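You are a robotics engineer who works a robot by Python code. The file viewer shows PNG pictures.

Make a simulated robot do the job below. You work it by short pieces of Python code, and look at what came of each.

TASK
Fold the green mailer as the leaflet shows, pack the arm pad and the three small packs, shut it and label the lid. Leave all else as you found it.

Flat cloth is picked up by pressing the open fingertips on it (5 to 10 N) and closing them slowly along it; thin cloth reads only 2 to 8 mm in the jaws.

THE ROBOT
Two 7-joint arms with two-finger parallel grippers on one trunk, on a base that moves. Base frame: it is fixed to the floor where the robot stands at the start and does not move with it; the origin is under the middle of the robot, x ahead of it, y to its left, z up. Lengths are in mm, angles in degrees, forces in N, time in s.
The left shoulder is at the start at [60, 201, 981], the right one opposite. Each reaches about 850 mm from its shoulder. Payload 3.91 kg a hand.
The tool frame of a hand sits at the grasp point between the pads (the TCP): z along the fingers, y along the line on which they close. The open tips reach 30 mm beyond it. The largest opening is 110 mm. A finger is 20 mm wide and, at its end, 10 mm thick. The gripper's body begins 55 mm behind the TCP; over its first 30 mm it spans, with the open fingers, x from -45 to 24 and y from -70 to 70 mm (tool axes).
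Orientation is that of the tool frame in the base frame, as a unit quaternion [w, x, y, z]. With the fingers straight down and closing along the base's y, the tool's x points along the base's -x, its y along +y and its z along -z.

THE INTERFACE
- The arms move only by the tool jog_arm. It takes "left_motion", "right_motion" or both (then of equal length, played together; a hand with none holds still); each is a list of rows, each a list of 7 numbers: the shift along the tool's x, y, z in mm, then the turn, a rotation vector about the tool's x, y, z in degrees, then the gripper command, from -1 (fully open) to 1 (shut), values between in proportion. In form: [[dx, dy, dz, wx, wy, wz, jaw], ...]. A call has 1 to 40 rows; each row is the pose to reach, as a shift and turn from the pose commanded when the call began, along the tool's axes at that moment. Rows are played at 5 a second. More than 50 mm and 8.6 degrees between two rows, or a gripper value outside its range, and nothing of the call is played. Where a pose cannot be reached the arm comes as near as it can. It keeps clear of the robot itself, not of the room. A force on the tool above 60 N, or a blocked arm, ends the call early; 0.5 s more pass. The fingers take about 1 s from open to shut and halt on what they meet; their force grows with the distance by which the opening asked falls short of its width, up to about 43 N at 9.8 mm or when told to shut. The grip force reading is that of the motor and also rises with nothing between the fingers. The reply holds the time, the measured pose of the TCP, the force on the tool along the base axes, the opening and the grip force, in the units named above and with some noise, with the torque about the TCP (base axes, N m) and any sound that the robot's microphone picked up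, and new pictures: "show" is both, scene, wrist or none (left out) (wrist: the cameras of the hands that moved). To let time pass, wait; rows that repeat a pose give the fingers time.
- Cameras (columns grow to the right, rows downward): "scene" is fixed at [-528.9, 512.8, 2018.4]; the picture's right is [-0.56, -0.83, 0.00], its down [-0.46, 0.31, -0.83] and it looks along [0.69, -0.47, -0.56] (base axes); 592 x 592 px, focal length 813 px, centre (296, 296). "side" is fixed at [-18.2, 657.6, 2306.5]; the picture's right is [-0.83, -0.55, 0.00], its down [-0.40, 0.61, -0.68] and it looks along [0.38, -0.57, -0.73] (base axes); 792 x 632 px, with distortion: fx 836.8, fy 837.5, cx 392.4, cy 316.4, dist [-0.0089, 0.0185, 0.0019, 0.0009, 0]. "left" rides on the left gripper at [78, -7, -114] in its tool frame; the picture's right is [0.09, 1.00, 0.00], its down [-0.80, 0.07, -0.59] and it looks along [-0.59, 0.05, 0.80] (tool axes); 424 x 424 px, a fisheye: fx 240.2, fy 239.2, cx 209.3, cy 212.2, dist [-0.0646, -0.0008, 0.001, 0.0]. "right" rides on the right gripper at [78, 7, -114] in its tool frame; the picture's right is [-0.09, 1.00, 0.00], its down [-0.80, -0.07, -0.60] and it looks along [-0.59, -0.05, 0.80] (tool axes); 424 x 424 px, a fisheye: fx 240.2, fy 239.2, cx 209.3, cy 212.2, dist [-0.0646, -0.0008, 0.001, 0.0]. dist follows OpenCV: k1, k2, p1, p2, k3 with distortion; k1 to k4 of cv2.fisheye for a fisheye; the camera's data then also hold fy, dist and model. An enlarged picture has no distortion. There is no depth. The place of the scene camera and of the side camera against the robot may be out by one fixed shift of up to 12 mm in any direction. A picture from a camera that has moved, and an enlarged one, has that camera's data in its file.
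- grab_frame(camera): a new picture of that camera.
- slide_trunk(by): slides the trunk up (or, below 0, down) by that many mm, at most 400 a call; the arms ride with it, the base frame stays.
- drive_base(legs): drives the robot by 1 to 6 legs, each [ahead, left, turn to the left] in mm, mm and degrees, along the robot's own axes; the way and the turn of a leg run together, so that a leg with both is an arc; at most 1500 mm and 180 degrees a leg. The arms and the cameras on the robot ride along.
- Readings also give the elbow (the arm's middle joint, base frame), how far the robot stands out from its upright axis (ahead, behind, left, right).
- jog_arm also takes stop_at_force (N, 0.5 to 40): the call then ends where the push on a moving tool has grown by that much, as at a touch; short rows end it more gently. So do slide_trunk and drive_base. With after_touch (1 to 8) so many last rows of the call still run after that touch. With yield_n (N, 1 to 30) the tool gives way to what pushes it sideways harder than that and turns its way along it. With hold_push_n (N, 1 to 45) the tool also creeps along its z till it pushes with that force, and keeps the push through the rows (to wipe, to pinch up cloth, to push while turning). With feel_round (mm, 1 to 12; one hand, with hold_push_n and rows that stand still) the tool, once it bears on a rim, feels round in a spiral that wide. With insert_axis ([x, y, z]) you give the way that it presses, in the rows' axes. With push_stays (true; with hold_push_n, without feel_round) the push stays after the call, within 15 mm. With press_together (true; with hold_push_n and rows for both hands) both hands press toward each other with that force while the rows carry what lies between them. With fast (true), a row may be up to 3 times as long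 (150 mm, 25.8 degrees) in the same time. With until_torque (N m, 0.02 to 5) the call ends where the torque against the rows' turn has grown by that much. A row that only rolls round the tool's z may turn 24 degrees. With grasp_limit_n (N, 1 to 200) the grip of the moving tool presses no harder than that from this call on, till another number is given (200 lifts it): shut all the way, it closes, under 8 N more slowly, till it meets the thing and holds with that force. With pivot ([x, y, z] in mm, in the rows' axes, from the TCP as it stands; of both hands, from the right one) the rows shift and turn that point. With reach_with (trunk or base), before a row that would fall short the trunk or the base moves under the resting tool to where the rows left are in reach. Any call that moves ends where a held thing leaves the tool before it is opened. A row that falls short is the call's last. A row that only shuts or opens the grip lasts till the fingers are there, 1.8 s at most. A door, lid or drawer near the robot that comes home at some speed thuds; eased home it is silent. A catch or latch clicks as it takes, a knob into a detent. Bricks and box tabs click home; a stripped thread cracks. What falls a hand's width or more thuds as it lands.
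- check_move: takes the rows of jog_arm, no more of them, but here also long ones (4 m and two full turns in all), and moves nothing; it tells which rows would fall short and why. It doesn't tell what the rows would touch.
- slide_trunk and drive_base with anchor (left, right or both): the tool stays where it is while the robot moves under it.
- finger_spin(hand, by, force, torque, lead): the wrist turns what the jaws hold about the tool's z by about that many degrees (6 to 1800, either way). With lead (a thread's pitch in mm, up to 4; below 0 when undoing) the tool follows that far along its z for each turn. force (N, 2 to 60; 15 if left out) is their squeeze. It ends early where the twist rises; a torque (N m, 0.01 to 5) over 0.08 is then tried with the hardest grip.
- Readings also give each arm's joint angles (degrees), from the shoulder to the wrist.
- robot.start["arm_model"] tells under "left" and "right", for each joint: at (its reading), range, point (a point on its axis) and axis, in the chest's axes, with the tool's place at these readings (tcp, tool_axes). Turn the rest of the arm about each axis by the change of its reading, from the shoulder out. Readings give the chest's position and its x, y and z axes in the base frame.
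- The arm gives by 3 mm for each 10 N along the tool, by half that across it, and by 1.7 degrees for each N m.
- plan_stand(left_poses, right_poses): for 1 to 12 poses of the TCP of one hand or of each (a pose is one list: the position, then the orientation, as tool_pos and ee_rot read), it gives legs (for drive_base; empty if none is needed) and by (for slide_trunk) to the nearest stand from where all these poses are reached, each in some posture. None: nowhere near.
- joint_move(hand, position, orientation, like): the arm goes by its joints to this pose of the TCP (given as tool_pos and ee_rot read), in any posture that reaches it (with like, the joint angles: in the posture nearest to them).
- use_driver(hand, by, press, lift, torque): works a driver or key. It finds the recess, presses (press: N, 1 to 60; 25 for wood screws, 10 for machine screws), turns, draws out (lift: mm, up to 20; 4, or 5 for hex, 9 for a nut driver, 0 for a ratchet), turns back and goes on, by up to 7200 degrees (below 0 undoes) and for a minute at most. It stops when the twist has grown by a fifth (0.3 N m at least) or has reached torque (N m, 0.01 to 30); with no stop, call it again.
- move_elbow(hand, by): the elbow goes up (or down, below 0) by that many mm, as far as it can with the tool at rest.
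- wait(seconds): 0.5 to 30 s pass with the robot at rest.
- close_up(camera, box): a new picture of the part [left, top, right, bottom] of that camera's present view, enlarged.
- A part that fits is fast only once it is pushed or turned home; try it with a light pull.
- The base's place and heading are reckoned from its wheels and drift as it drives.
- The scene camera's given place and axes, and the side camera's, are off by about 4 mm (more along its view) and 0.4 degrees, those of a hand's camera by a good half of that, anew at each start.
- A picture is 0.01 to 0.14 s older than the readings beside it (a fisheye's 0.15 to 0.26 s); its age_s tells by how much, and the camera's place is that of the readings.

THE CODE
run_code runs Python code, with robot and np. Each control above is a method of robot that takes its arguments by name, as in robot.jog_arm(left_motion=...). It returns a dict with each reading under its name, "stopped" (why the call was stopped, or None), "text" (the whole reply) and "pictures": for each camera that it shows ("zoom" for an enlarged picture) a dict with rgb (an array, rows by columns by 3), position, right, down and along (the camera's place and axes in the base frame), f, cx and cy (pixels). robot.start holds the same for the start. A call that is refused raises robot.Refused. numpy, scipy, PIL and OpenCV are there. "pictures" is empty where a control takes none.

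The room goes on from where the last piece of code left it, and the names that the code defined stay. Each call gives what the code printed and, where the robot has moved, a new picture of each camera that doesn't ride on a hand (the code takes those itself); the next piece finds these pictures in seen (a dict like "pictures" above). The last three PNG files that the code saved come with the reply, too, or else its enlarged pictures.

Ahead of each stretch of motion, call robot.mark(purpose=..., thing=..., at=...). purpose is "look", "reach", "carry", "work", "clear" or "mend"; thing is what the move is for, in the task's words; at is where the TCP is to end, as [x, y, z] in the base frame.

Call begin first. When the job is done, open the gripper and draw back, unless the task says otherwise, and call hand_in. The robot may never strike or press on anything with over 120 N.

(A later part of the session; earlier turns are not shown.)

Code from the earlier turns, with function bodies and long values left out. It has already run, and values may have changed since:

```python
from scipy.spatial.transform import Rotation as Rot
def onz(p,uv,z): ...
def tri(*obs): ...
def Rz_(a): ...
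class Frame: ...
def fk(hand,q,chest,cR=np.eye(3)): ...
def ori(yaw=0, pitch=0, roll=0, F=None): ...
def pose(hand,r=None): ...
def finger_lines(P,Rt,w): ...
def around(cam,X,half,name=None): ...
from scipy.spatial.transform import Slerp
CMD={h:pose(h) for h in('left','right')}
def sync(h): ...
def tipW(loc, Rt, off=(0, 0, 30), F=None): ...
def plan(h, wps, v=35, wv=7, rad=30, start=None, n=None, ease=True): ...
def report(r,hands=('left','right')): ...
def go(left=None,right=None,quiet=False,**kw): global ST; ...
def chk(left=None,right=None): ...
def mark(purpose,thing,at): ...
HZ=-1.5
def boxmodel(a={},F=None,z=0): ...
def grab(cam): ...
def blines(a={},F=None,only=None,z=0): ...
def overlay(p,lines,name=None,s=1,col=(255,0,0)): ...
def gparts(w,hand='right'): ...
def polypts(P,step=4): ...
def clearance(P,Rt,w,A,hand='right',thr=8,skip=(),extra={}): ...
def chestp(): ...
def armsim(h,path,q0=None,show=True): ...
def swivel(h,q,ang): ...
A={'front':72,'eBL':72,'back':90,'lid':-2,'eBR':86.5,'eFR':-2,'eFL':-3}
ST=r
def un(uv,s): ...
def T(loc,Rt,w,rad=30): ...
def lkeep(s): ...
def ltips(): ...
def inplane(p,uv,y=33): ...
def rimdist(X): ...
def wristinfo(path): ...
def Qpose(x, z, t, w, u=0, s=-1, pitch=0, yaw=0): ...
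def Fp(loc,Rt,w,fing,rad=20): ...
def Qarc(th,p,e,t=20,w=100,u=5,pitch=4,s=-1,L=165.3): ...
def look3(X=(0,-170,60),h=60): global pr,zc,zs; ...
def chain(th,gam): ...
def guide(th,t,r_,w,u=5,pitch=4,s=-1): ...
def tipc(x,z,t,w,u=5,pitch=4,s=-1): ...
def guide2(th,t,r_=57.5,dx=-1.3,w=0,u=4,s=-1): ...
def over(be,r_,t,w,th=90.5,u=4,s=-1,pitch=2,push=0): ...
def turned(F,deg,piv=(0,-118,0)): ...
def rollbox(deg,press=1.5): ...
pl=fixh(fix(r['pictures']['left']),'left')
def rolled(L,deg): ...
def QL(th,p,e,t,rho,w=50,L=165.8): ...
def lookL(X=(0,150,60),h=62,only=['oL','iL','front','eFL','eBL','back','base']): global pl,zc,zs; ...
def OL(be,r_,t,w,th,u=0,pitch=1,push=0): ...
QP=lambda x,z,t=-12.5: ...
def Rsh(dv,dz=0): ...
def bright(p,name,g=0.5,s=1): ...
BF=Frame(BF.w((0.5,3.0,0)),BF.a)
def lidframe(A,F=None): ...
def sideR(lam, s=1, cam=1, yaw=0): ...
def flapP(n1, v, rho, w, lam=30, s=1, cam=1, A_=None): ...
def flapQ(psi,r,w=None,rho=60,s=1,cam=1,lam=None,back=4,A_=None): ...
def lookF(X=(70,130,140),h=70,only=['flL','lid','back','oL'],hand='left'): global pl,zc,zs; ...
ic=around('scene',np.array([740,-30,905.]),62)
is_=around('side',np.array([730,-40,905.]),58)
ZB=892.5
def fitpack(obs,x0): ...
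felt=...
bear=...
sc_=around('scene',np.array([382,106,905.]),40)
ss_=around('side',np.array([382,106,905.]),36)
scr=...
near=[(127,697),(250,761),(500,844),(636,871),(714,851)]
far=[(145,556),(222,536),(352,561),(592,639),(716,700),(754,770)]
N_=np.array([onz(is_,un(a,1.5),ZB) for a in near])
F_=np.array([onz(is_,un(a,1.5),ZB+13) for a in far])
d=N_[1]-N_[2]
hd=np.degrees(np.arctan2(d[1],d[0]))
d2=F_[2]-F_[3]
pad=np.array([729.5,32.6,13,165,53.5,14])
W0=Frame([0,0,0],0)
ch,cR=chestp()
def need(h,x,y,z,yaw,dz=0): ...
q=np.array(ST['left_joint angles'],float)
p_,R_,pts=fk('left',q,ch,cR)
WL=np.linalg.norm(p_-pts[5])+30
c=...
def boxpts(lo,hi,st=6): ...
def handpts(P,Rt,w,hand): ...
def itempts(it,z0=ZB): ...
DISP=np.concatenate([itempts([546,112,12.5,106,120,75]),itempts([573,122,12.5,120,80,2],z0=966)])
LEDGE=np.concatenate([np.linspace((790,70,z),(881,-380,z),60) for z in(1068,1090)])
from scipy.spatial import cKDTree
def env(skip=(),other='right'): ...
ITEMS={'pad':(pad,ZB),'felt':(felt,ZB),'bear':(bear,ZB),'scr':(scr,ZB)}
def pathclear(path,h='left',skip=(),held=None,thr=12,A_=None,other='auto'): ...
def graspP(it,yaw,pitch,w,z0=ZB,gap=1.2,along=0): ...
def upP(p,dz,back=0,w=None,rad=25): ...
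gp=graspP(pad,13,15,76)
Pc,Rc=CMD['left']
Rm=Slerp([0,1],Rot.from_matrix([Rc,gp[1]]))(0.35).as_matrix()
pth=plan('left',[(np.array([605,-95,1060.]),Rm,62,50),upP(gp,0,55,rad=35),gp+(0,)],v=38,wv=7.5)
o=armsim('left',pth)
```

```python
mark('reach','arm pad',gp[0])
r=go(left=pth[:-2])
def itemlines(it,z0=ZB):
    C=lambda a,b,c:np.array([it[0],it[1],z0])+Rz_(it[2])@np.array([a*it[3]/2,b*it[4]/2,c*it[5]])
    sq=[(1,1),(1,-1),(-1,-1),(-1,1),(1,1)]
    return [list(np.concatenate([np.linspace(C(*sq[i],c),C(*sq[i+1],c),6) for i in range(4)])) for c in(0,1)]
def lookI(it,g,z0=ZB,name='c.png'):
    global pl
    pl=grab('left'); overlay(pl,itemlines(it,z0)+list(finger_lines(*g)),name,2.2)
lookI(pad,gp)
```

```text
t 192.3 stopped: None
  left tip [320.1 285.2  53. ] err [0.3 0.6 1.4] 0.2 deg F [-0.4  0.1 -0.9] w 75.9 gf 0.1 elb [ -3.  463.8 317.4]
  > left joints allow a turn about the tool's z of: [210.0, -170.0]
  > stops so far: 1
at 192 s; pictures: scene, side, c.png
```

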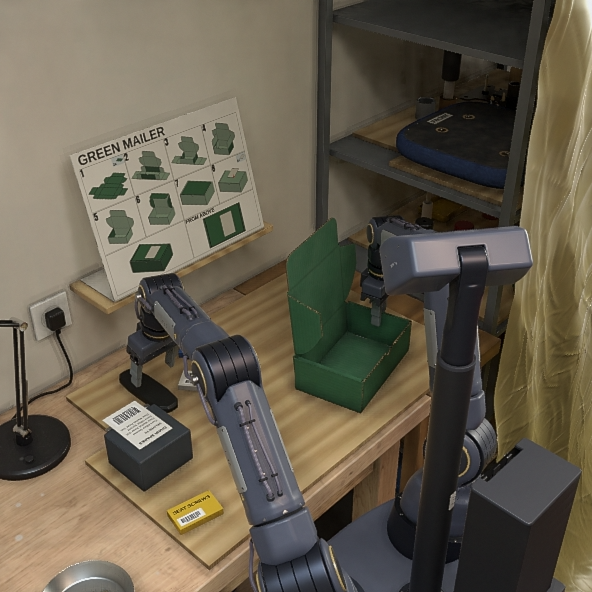

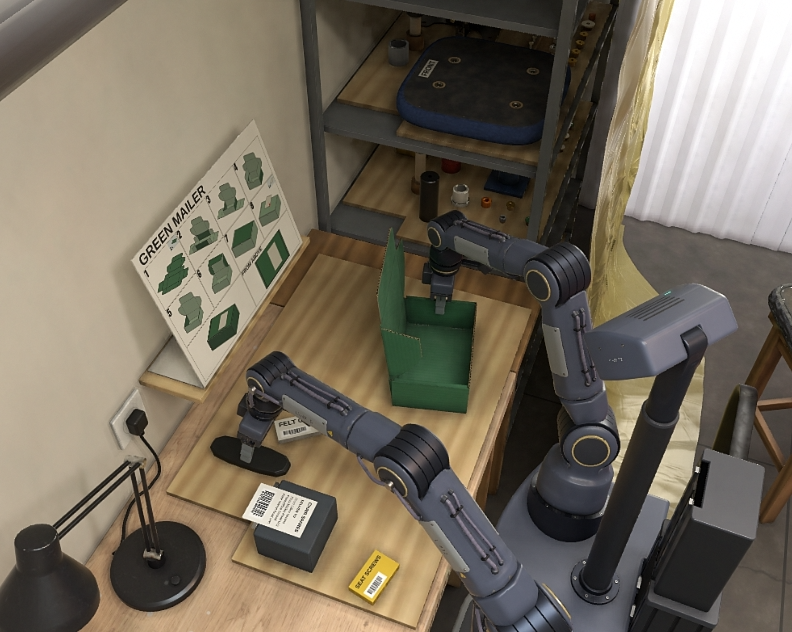

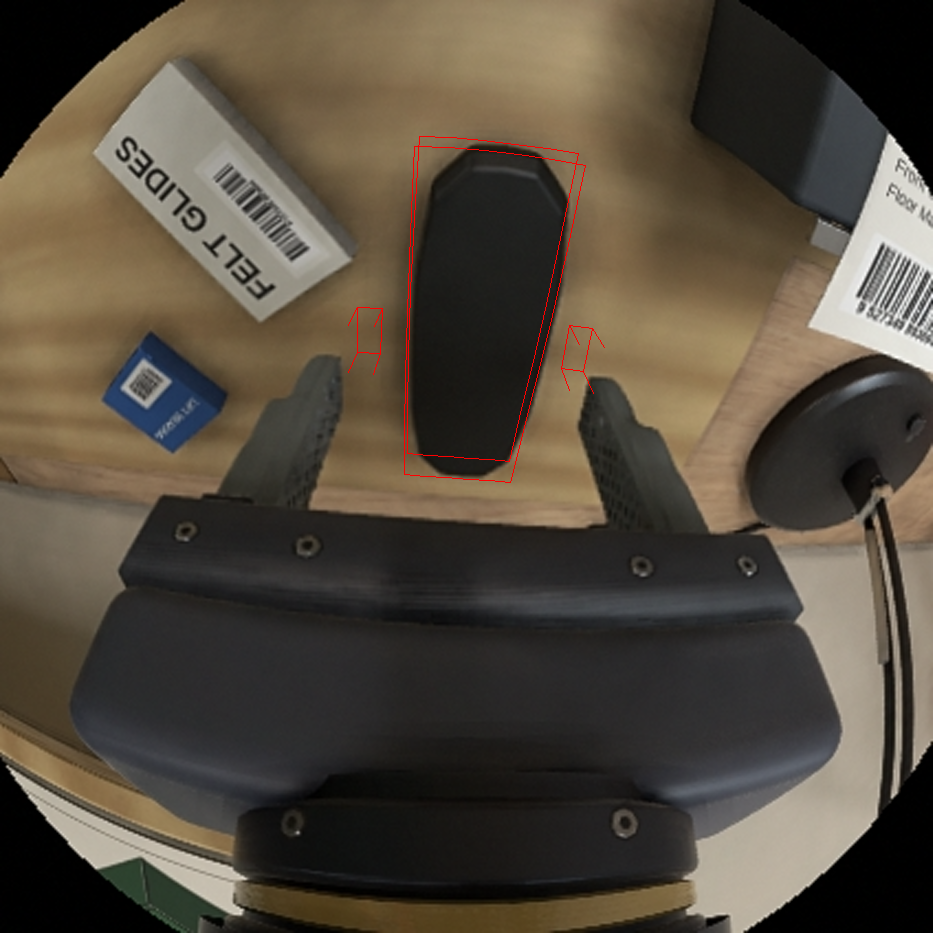

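```python
for a,b in[((262,322),(619,417)),((94,152),(1044,323)),((173,452),(434,103))]:
    print(tri((pl,un(a,2.2)),(is_,un(b,1.5))))
pd=plan('left',[gp+(0,)],v=24,ease=True)
r=go(left=pd,quiet=True); report(r,('left',))
r=go(left=[(gp[0],gp[1],0)],grasp_limit_n=22)
P,Rt=pose('left'); held=(itempts(pad)-P)@Rt
def placeP(g,it,u,v,z,yaw_w,w=0,z0=ZB):
    # hand pose that sets the item (gripped at hand pose g) with its bottom centre at box (u,v,z), long axis heading yaw_w
    Rd=Rz_(yaw_w-it[2]); return (BF.w((u,v,z))+Rd@(g[0]-np.array([it[0],it[1],z0])),Rd@g[1],w)
gm=(P,gp[1]); ya=BF.a-90
pp=placeP(gm,pad,-22,0,0.5,ya)
wps=[upP(gp,70,w=0,rad=50),placeP(gm,pad,30,235,112,ya+40)+(80,),placeP(gm,pad,-50,105,108,ya+4)+(50,),placeP(gm,pad,-30,0,104,ya)+(22,),placeP(gm,pad,-22,0,60,ya)+(10,),placeP(gm,pad,-22,0,7,ya)+(0,)]
pth=plan('left',wps,v=36,wv=7); print(len(pth)); pathclear(pth,skip=('pad',),held=held); o=armsim('left',pth); print(np.array([x[0] for x in o[::4]]))
```

```text
(array([733.9, -50.9, 914.5]), array([0.9, 0.9]))
(array([ 678.4, -150.6,  884.4]), array([0.1, 0.1]))
(array([ 842.1, -105.3,  906.6]), array([1.9, 1.9]))
t 193.5 stopped: None
  left tip [338.2 284.7   0.6] err [-1.1 -0.5 -0.2] 0.3 deg F [-0.6 -0.7  0.3] w 75.9 gf 0.0 elb [ 14.4 456.7 296.2]
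  > left joints allow a turn about the tool's z of: [210.0, -170.0]
  > stops so far: 1
t 195.5 stopped: None
  left tip [340.4 285.5   0.5] err [ 0.9  0.4 -0.3] 0.3 deg F [-0.6 -0.4  0.4] w 55.3 gf 21.7 elb [ 18.1 456.4 295.9]
  > left joints allow a turn about the tool's z of: [210.0, -170.0]
  > stops so far: 1
23
  12 [  8.6 191.4 113.8] ['item-flL 5']
  13 [ -8.2 168.5 113.5] ['item-flL 1']
  16 [-42.   90.4 111. ] ['flL:body 2']
  17 [-40.5  56.9 109.8] ['flL:body 2']
  22 [-21.4  -2.2  10.5] ['base:tip- 8,tip+ 8', 'front:body 6', 'item-base 8']
max err 0.0 tarp axis dist min 292 end q [-56.   66.5   2.6  52.7  -9.5  63.8 -14.5] elbow [-91.4 356.2 300.4]
[[-28.9  58.5 -21.9  49.1  -5.9  65.9  19.9]
 [-38.5  44.9 -20.3  64.4  -8.7  66.2  16.7]
 [-51.   31.4 -15.7  85.4 -12.3  62.   15.6]
 [-57.9  30.8  -7.4  87.9 -11.2  62.6   8.6]
 [-57.7  44.9   2.   70.5  -9.1  67.6  -9.8]
 [-57.   64.9   2.9  46.1  -9.2  72.1 -14.7]]
at 196 s; pictures: scene, side
```

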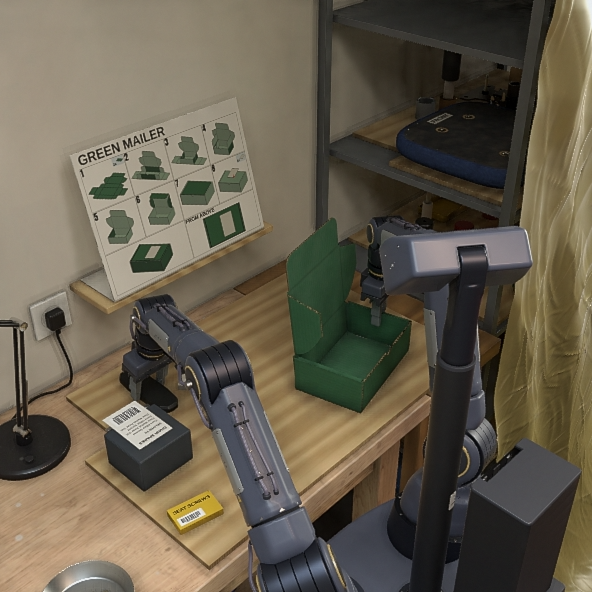

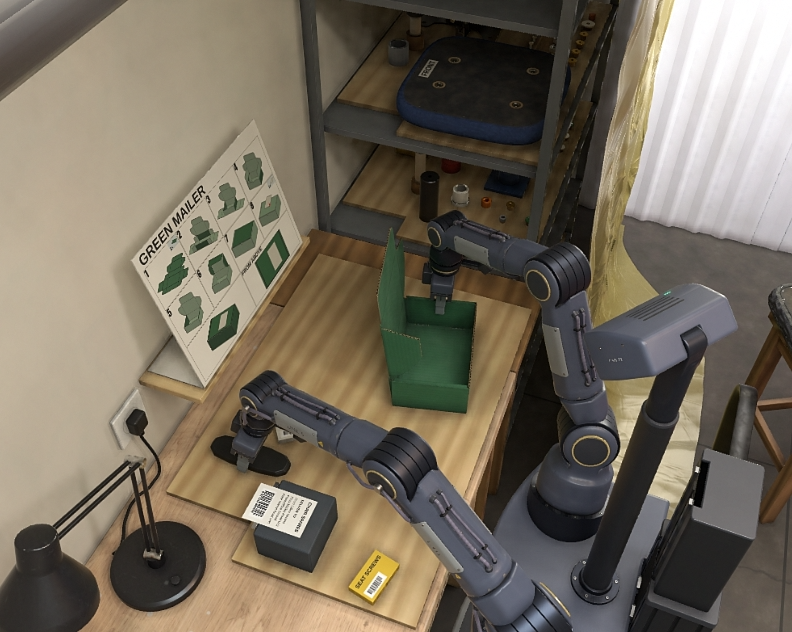

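```python
def armclear(o,A_=None,rad=47,thr=15,names=('flL','flR','lid','tuck')):
    M={k:polypts(v) for k,v in boxmodel(A_ or A,z=HZ).items() if k in names}
    for i,x in enumerate(o):
        S=np.linspace(x[3][3],x[3][5],40); c=[(k,round(float(np.linalg.norm(S[:,None]-X[None],axis=2).min()-rad))) for k,X in M.items()]; c=[a for a in c if a[1]<thr]
        if c: print('  arm',i,c)
UP,VP=-8.5,-5
wps=[upP(gp,75,w=0,rad=55),placeP(gm,pad,-25,250,112,ya+30)+(80,),placeP(gm,pad,-62,120,106,ya+2)+(50,),placeP(gm,pad,-52,45,104,ya)+(30,),placeP(gm,pad,UP-4,VP+5,100,ya)+(22,),placeP(gm,pad,UP,VP,55,ya)+(10,),placeP(gm,pad,UP,VP,7,ya)+(0,)]
pth=plan('left',wps,v=36,wv=7); print(len(pth)); pathclear(pth,skip=('pad',),held=held); o=armsim('left',pth); armclear(o)
pp=placeP(gm,pad,UP,VP,0,ya); pathclear([pp,(pp[0],pp[1],68)],skip=('pad',)); armclear(armsim('left',[pp],q0=o[-1][0]))
```

```text
24
  23 [-7.9 -7.2 10.5] ['base:tip- 8,tip+ 8', 'front:body 7', 'item-base 8']
max err 0.0 tarp axis dist min 292 end q [-55.   68.3   2.6  49.   -9.5  65.6 -15.9] elbow [-85.6 351.  291.3]
  0 [-7.9 -7.2  3.5] ['base:tip+ 1,tip- 1', 'front:body 4']
  1 [-7.9 -7.2  3.5] ['base:tip- 1,tip+ 1', 'front:body 4']
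max err 0.0 tarp axis dist min 317 end q [-54.8  68.6   2.5  49.8  -9.5  64.6 -15.9] elbow [-84.9 350.2 289.8]
  arm 0 [('flL', 11)]
at 196 s; pictures: none, as the robot has not moved
```

```python
wps[-1]=placeP(gm,pad,UP,VP,5,ya)+(0,)
pth=plan('left',wps,v=36,wv=7)+[placeP(gm,pad,UP,VP,1.5,ya),placeP(gm,pad,UP,VP,-0.8,ya)]
mark('carry','arm pad',pth[-1][0])
r=go(left=pth)
padB=np.array([*BF.w((UP,VP,0))[:2],ya,165,55,14])
pl=grab('left'); overlay(pl,itemlines(padB,895.5)+blines(A,z=HZ,only=['base','front']),'c.png',2.2);
```

```text
t 201.0 stopped: None
  left tip [-8.5 -7.5  4.5] err [-0.6 -0.3  1.8] 0.2 deg F [ 0.3  0.2 -0.7] w 55.3 gf 21.4 elb [-85.9 350.2 293.2]
  > left joints allow a turn about the tool's z of: [170.0, -210.0]
  > stops so far: 1
at 201 s; pictures: scene, side, c.png
```

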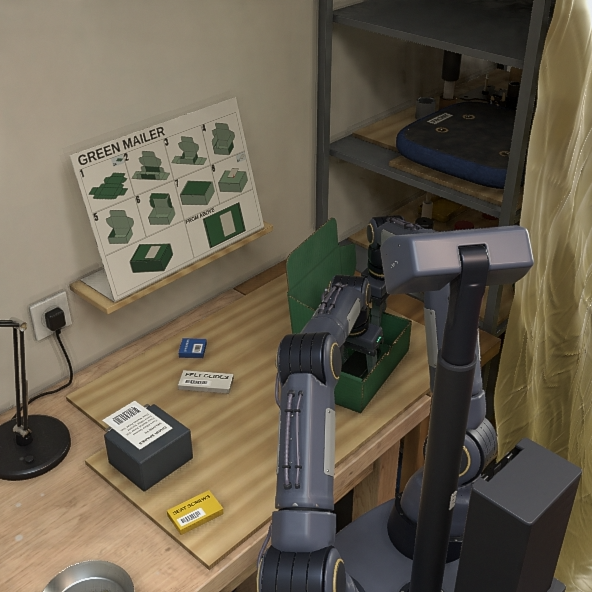

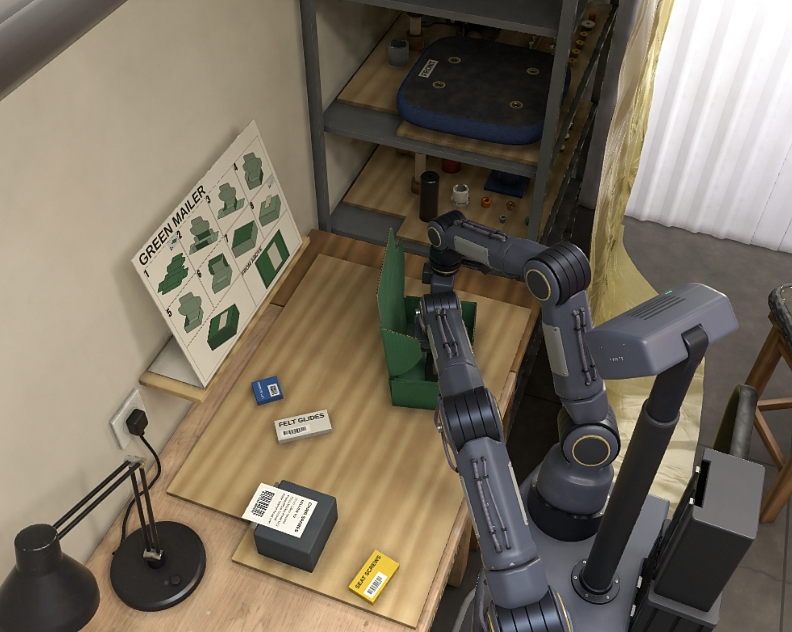

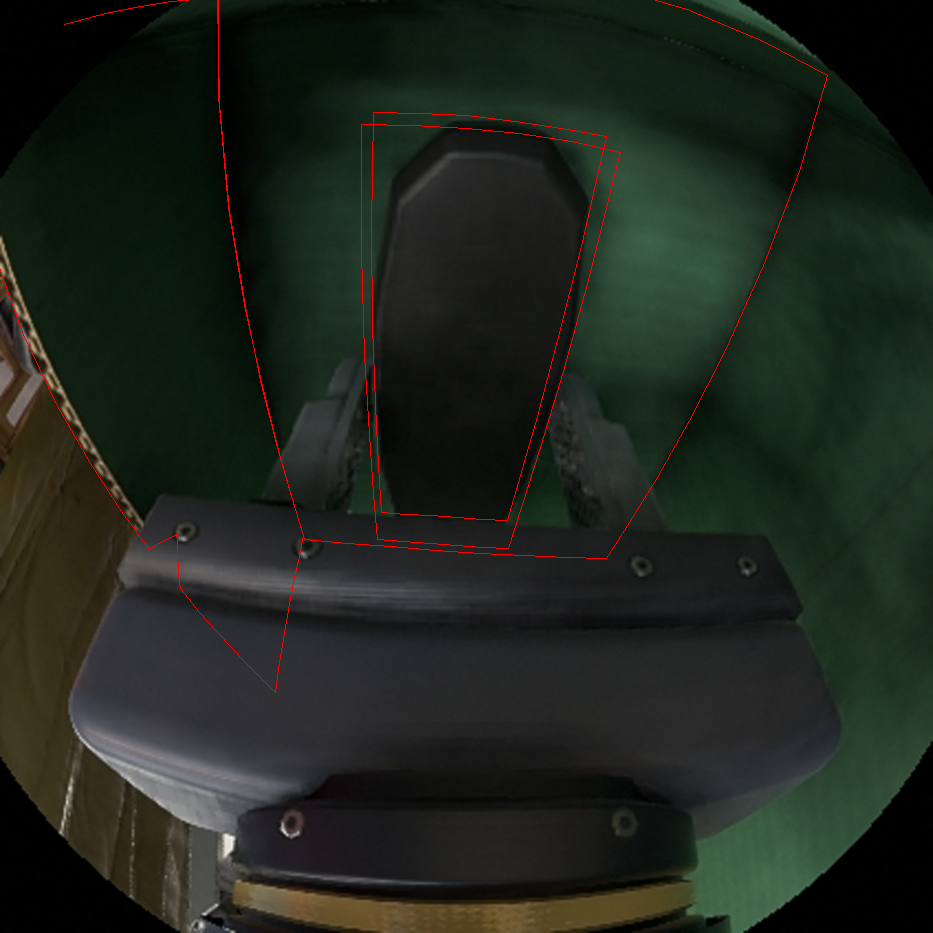

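```python
ITEMS['pad']=(padB,895.5)
scr_=scr.copy()
gs=graspP(scr,scr[2]-90,12,102)
Pc,Rc=CMD['left']
rel=[(Pc,Rc,68)]
def mixR(Ra,Rb,f): return Slerp([0,1],Rot.from_matrix([Ra,Rb]))(f).as_matrix()
wps=[(Pc+BF.R@np.array([0,4,45]),Rc,68,20),(Pc+BF.R@np.array([-42,20,103]),Rc,70,30),(tipW((-75,150,108),mixR(Rc,gs[1],.2)),mixR(Rc,gs[1],.2),80,60),upP(gs,62,10,rad=45),gs+(0,)]
pth=plan('left',wps,v=38,wv=7,start=rel[0]); print(len(pth)); pathclear(pth); o=armsim('left',pth); armclear(o)
chk(left=rel+pth);
```

```text
20
  0 [-7.9 -5.5 21.1] ['pad:tip- 6,tip+ 7']
  2 [-34.9   7.2  84.9] ['front:tip- 2']
  18 [ 56.5 502.6  18.7] ['scr:tip+ 9,tip- 9']
  19 [ 57.  502.4   0.3] ['scr:tip+ 7,tip- 7,fin+ 11']
max err 0.0 tarp axis dist min 280 end q [-42.3   0.9 -29.  130.1 -28.   44.8  19.8] elbow [-179.3  697.4  403.7]
21 rows: every row is in reach
at 201 s; pictures: scene, side
```

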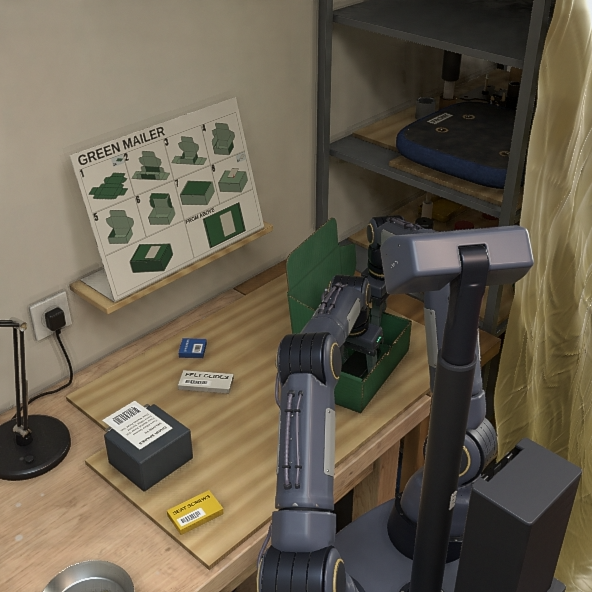

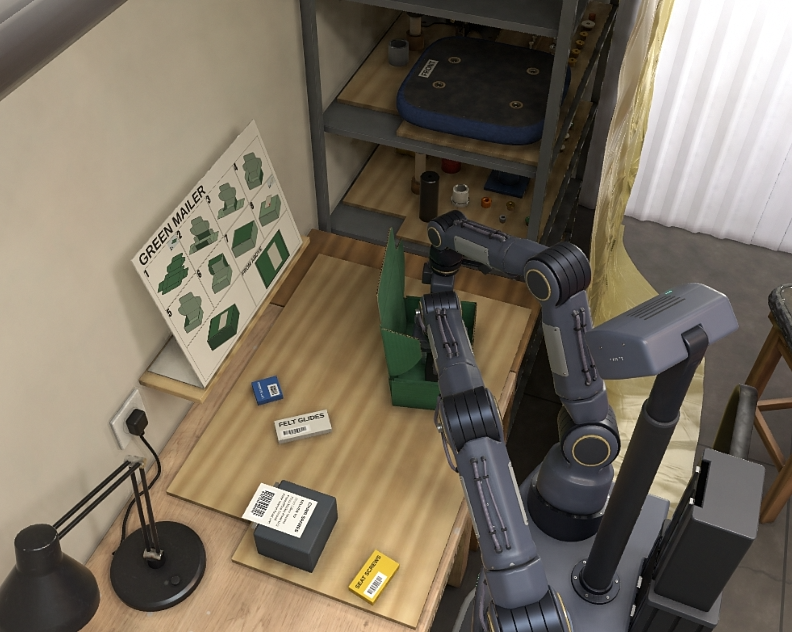

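```python
wps=[(Pc+BF.R@np.array([-5,8,92]),Rc,66,22),(Pc+BF.R@np.array([-45,50,108]),Rc,70,30),(tipW((-72,160,108),mixR(Rc,gs[1],.2)),mixR(Rc,gs[1],.2),80,60),upP(gs,62,10,rad=45),gs+(0,)]
pth=plan('left',wps,v=38,wv=7,start=rel[0]); print(len(pth)); pathclear(pth); o=armsim('left',pth); armclear(o)
mark('clear','arm pad',rel[0][0]); r=go(left=rel,quiet=True)
mark('reach','seat screws pack',gs[0]); r=go(left=pth[:-2])
lookI(scr,gs)
zs=around('side',BF.w((0,0,30)),60); overlay(zs,itemlines(padB,895.5),'b.png',1.2);
```

```text
20
  0 [-8.9 -5.5 21.2] ['pad:tip+ 6,tip- 7']
  18 [ 56.5 502.6  18.8] ['scr:tip+ 9,tip- 9']
  19 [ 57.  502.4   0.3] ['scr:tip+ 7,tip- 7,fin+ 11']
max err 0.0 tarp axis dist min 292 end q [-41.7   0.9 -28.4 130.1 -28.1  44.8  19.8] elbow [-179.2  697.5  403.7]
t 206.0 stopped: None
  left tip [ 54.5 501.   52.7] err [-0.   1.3 -0.9] 0.3 deg F [-0.   0.7  0.2] w 101.6 gf 0.0 elb [-200.9  726.4  393. ]
  > left joints allow a turn about the tool's z of: [230.0, -150.0]
  > stops so far: 1
at 206 s; pictures: scene, side, c.png, b.png
```

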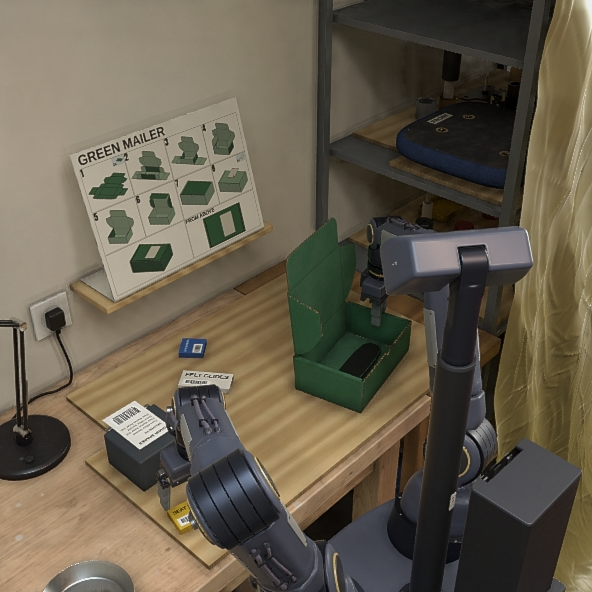

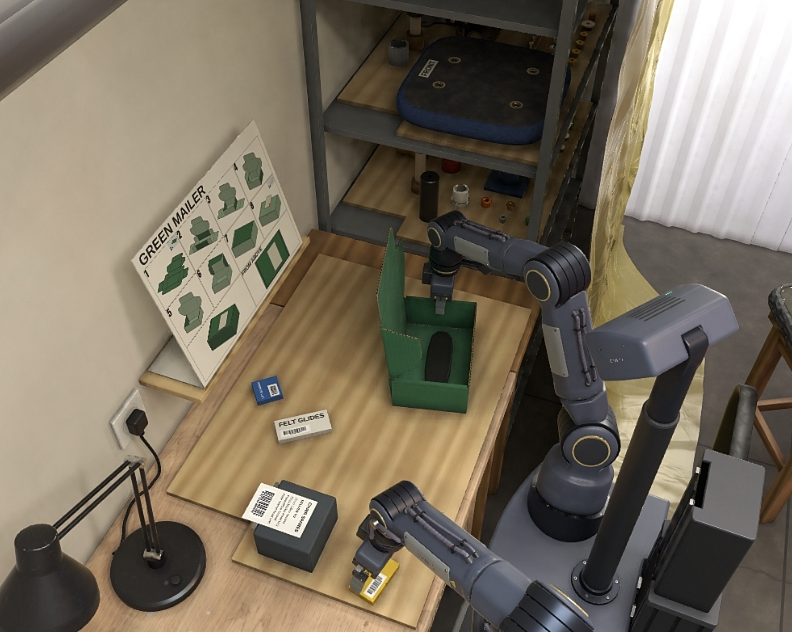

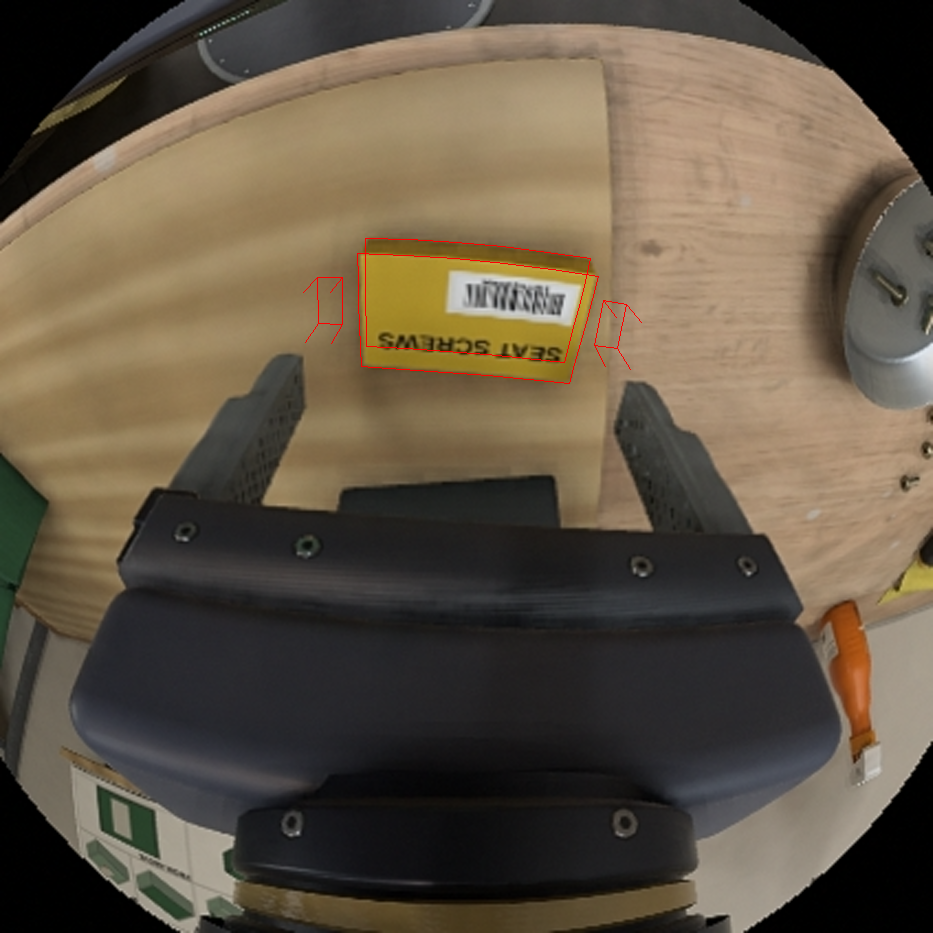

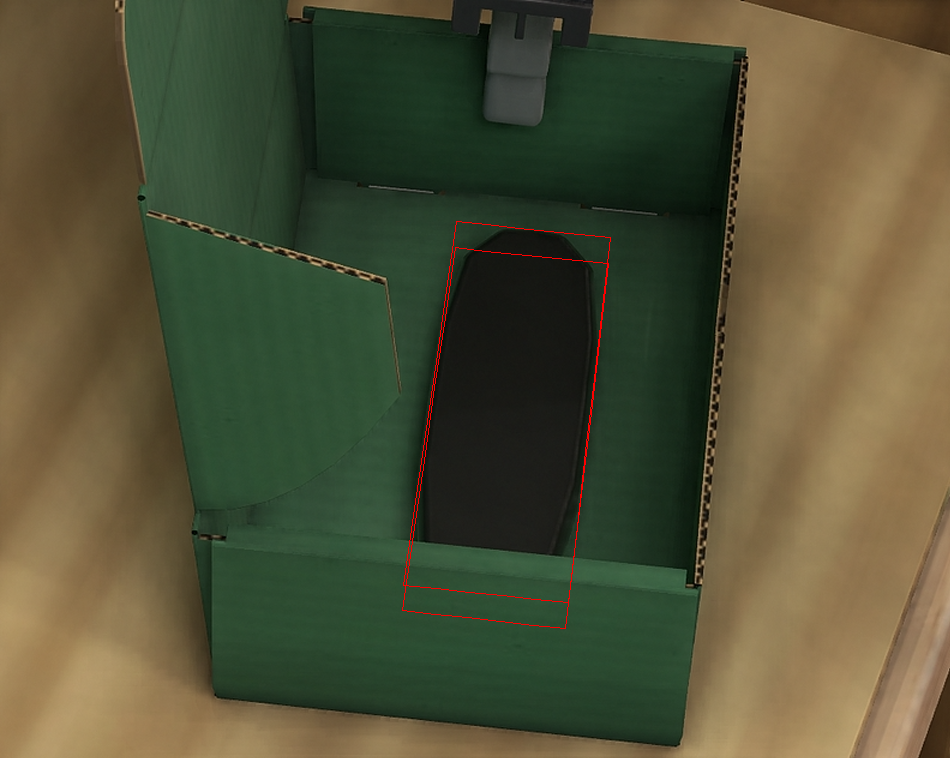

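```python
r=go(left=plan('left',[gs+(0,)],v=24),quiet=True)
r=go(left=[(gs[0],gs[1],0)],grasp_limit_n=22)
P,Rt=pose('left'); held=(itempts(scr)-P)@Rt; gm=(P,gs[1]); ya=BF.a+90; US,VS=47.5,28
wps=[upP(gs,80,w=0,rad=55),placeP(gm,scr,-40,200,104,ya-8)+(70,),placeP(gm,scr,-42,75,100,ya)+(35,),placeP(gm,scr,-20,VS+4,92,ya)+(25,),placeP(gm,scr,US-6,VS,50,ya)+(15,),placeP(gm,scr,US,VS,22,ya)+(0,)]
pth=plan('left',wps,v=36,wv=7); print(len(pth))
def wide(path,w): return [(p[0],p[1],w) for p in path]
pathclear(wide(pth,84),skip=('scr',),held=held); o=armsim('left',pth); armclear(o)
pp=placeP(gm,scr,US,VS,0,ya); pathclear([(pp[0],pp[1],96)],skip=('scr',),held=held); armclear(armsim('left',[pp],q0=o[-1][0]))
```

```text
t 209.2 stopped: None
  left tip [ 57.3 502.3  -0.2] err [ 0.3  0.1 -0.5] 0.2 deg F [-0.   0.2 -0.8] w 84.2 gf 19.6 elb [-179.5  694.4  403.7]
  > left joints allow a turn about the tool's z of: [190.0, -150.0]
  > stops so far: 1
20
  18 [45.  28.2 42.1] ['item-back 11']
  19 [48.9 28.2 24.8] ['item-back 6', 'item-pad 8']
max err 0.0 tarp axis dist min 251 end q [-58.6  75.3  -8.7  33.  -14.3  84.6  71. ] elbow [-105.1  321.9  262.2]
  0 [48.9 28.2  2.8] ['base:tip+ 1,tip- 1', 'lid:conn 10', 'item-base 1', 'item-back 3', 'item-pad 3']
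max err 0.0 tarp axis dist min 317 end q [-58.4  75.7  -8.7  36.3 -14.3  81.   71.8] elbow [-104.4  320.9  260.3]
at 209 s; pictures: scene, side
```

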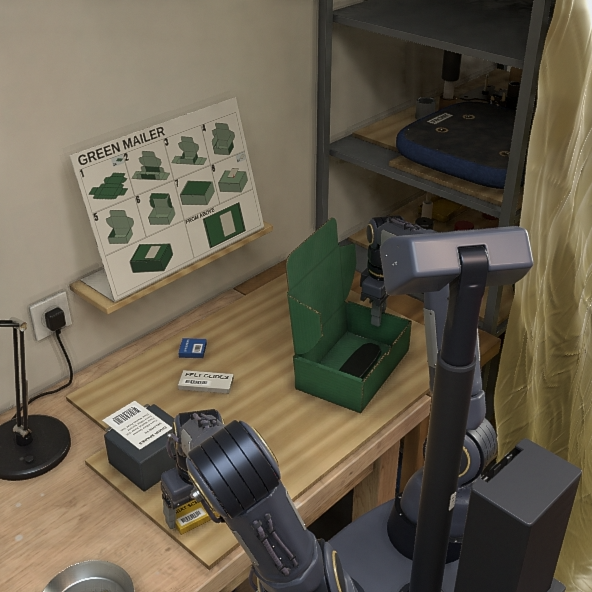

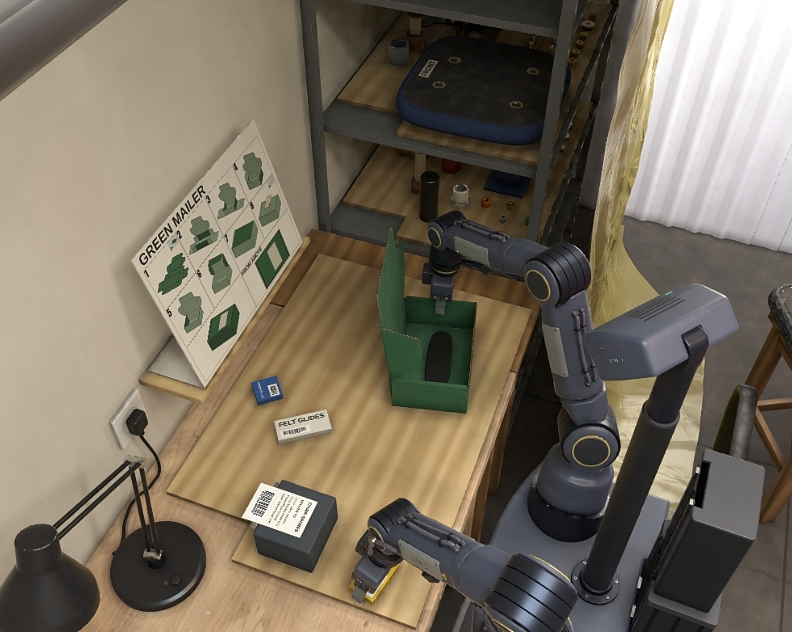

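```python
mark('carry','seat screws pack',pp[0])
r=go(left=pth)
scrB=np.array([*BF.w((US,VS,0))[:2],ya,*scr[3:]])
pl=grab('left'); overlay(pl,itemlines(scrB,895.5+22)+itemlines(padB,895.5)+blines(A,z=HZ,only=['base','back']),'c.png',2.2)
z1=around('right',BF.w((45,0,15)),60); overlay(bright(z1,'b.png',0.6),itemlines(scrB,895.5+22)+itemlines(scrB,895.5)+itemlines(padB,895.5)+blines(A,z=HZ,only=['base','back']),'b.png',2);
```

```text
t 213.3 stopped: None
  left tip [-41.8  86.8 101.1] err [-90.9  58.8  76.3] 1.0 deg F [ 0.1 -0.2 -0.8] w 84.2 gf 20.0 elb [-160.2  391.8  356.3]
  > left hand out of reach, approached as far as the arm can: row 16 (row 16: the arm would meet the other arm; short by 37.0 mm and 1.0 degrees)
  > left joints allow a turn about the tool's z of: [270.0, -120.0]
  > stops so far: 1
at 213 s; pictures: scene, side, c.png, b.png
```

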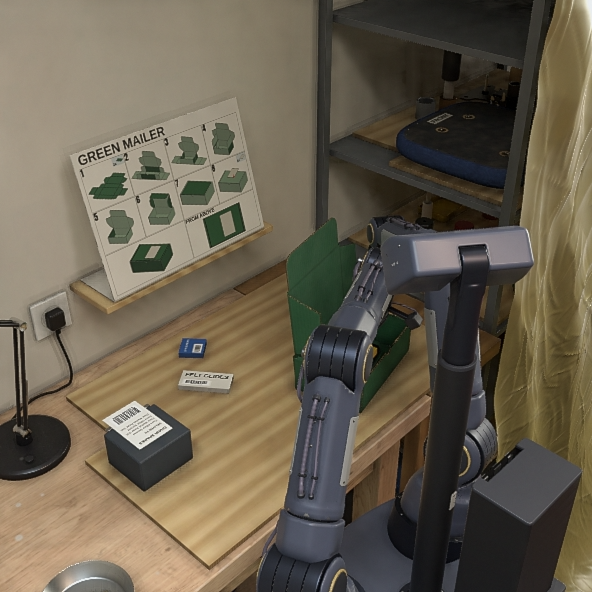

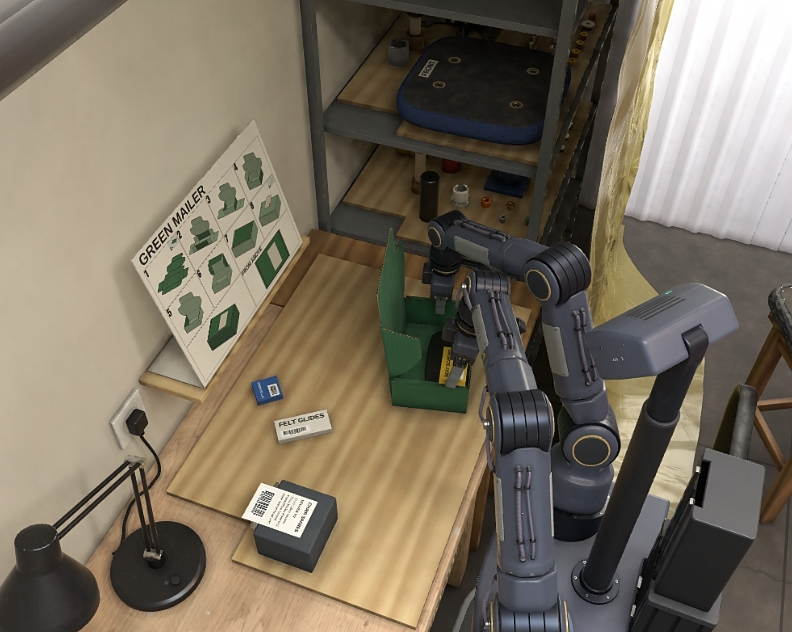

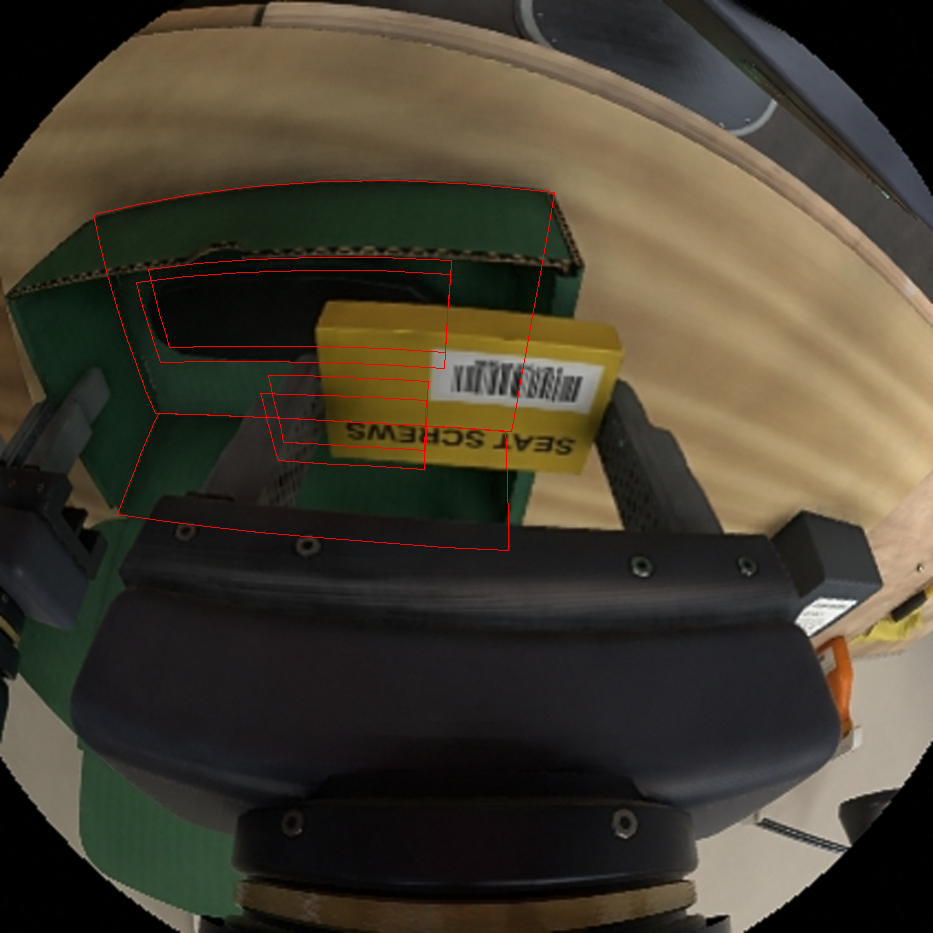

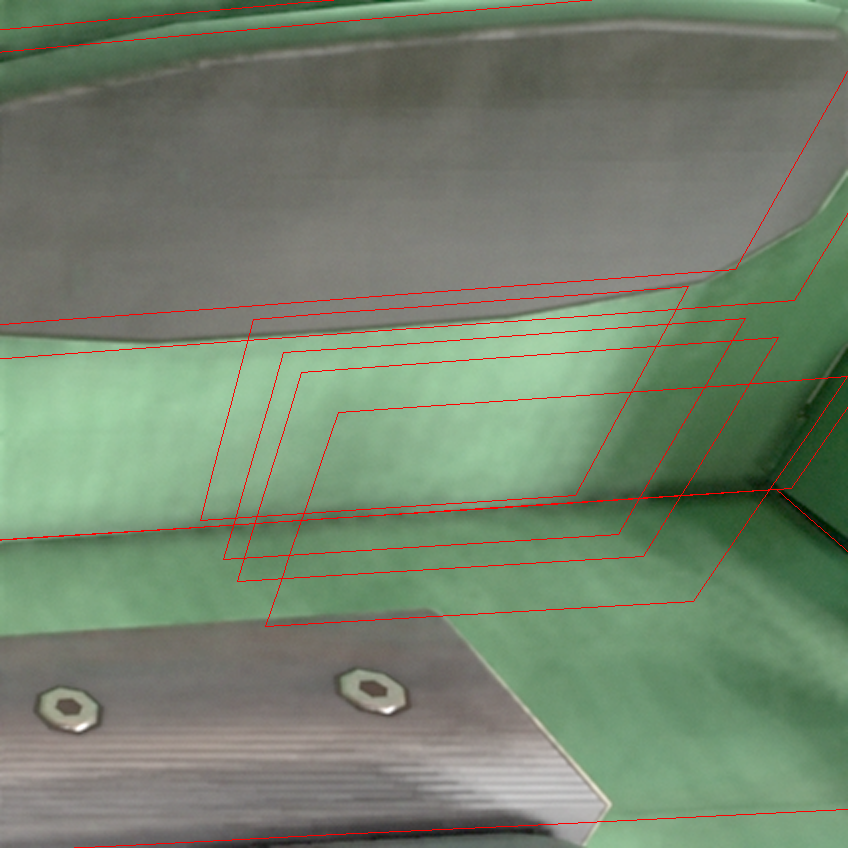

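```python
sync('left')
Pr,Rr=CMD['right']; Pm,_=pose('right')
relR=[(np.array([Pr[0],Pr[1],Pm[2]-1]),Rr,0),(np.array([Pr[0],Pr[1],Pm[2]]),Rr,28)]
Rw=ori(0,2,14)
wR=[(np.array([Pr[0],Pr[1],Pm[2]+52]),Rr,30,18),(tipW((-15,-175,118),Rw),Rw,40,0)]
pR=relR+plan('right',wR,v=30,wv=6,start=relR[-1])
wps=[placeP(gm,scr,-22,VS+4,92,ya)+(25,),placeP(gm,scr,US-6,VS,50,ya)+(15,),placeP(gm,scr,US,VS,22,ya)+(0,)]
pL=plan('left',wps,v=32,wv=7); hold=(CMD['left'][0],CMD['left'][1],0)
pL=[hold]*5+pL
print(len(pR),len(pL)); pathclear(pR,'right',other=None); armsim('right',pR)
chk(left=pL+[pp],right=pR);
```

```text
8 12
  0 [   1.6 -119.2   48.8] ['eFR:tip+ -4,tip- 1,fin+ 4', 'eBR:tip+ -4,tip- 1,fin+ 2', 'oR:fin- -3,tip- -3,tip+ -0', 'iR:fin+ -7,tip+ -6,fin- 4']
  1 [   1.6 -119.2   49.8] ['eFR:tip+ 10', 'eBR:tip+ 10,fin+ 11', 'oR:fin- 11,tip- 11', 'iR:tip+ 7,fin+ 7']
  2 [   1.6 -119.2   62.1] ['eFR:tip+ 11', 'eBR:tip+ 11', 'oR:tip- 12', 'iR:tip+ 7,fin+ 8']
  3 [   1.6 -119.4   86.6] ['iR:tip+ 10']
max err 0.0 tarp axis dist min 154 end q [  7.8  30.3 -45.3  53.8  16.  100.  -59.5] elbow [-179.3   38.1  352.1]
13 rows: every row is in reach
at 213 s; pictures: scene, side
```

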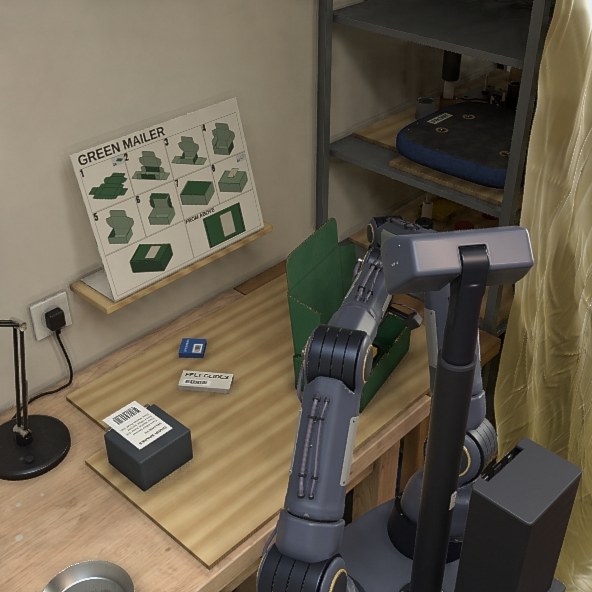

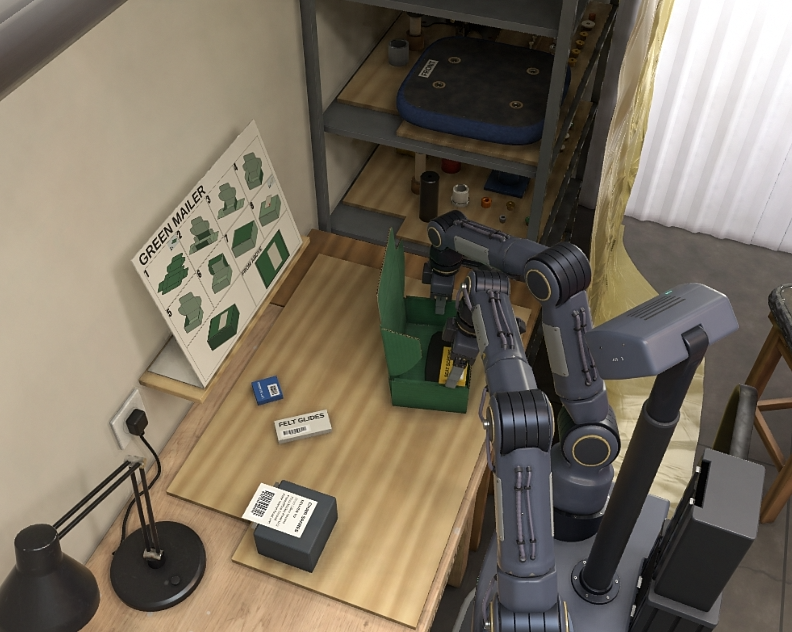

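```python
pR[1]=(pR[0][0],pR[0][1],28)
mark('clear','green mailer',pR[-1][0]); r=go(right=pR)
pL=pL[5:]
mark('carry','seat screws pack',pp[0]); r=go(left=pL)
pl=grab('left'); overlay(pl,itemlines(scrB,895.5+22)+itemlines(padB,895.5)+blines(A,z=HZ,only=['base','back']),'c.png',2.2)
z1=around('right',BF.w((45,0,15)),50); overlay(bright(z1,'b.png',0.6),itemlines(scrB,895.5+22)+itemlines(padB,895.5)+blines(A,z=HZ,only=['base','back']),'b.png',2);
```

```text
t 216.1 stopped: None
  right tip [ -12.2 -173.9  118.4] err [2.8 1.  0.4] 0.3 deg F [ 0.2  0.8 -0.1] w 40.4 gf 0.0 elb [-181.2   38.3  353.7]
  > right joints allow a turn about the tool's z of: [30.0, -120.0]
  > stops so far: 1
t 218.6 stopped: None
  left tip [50.2 27.6 27.1] err [ 1.4 -0.5  2.4] 0.3 deg F [ 0.2  0.4 -1.2] w 84.2 gf 19.9 elb [-105.8  322.8  267.8]
  > left joints allow a turn about the tool's z of: [250.0, -110.0]
  > stops so far: 1
at 219 s; pictures: scene, side, c.png, b.png
```

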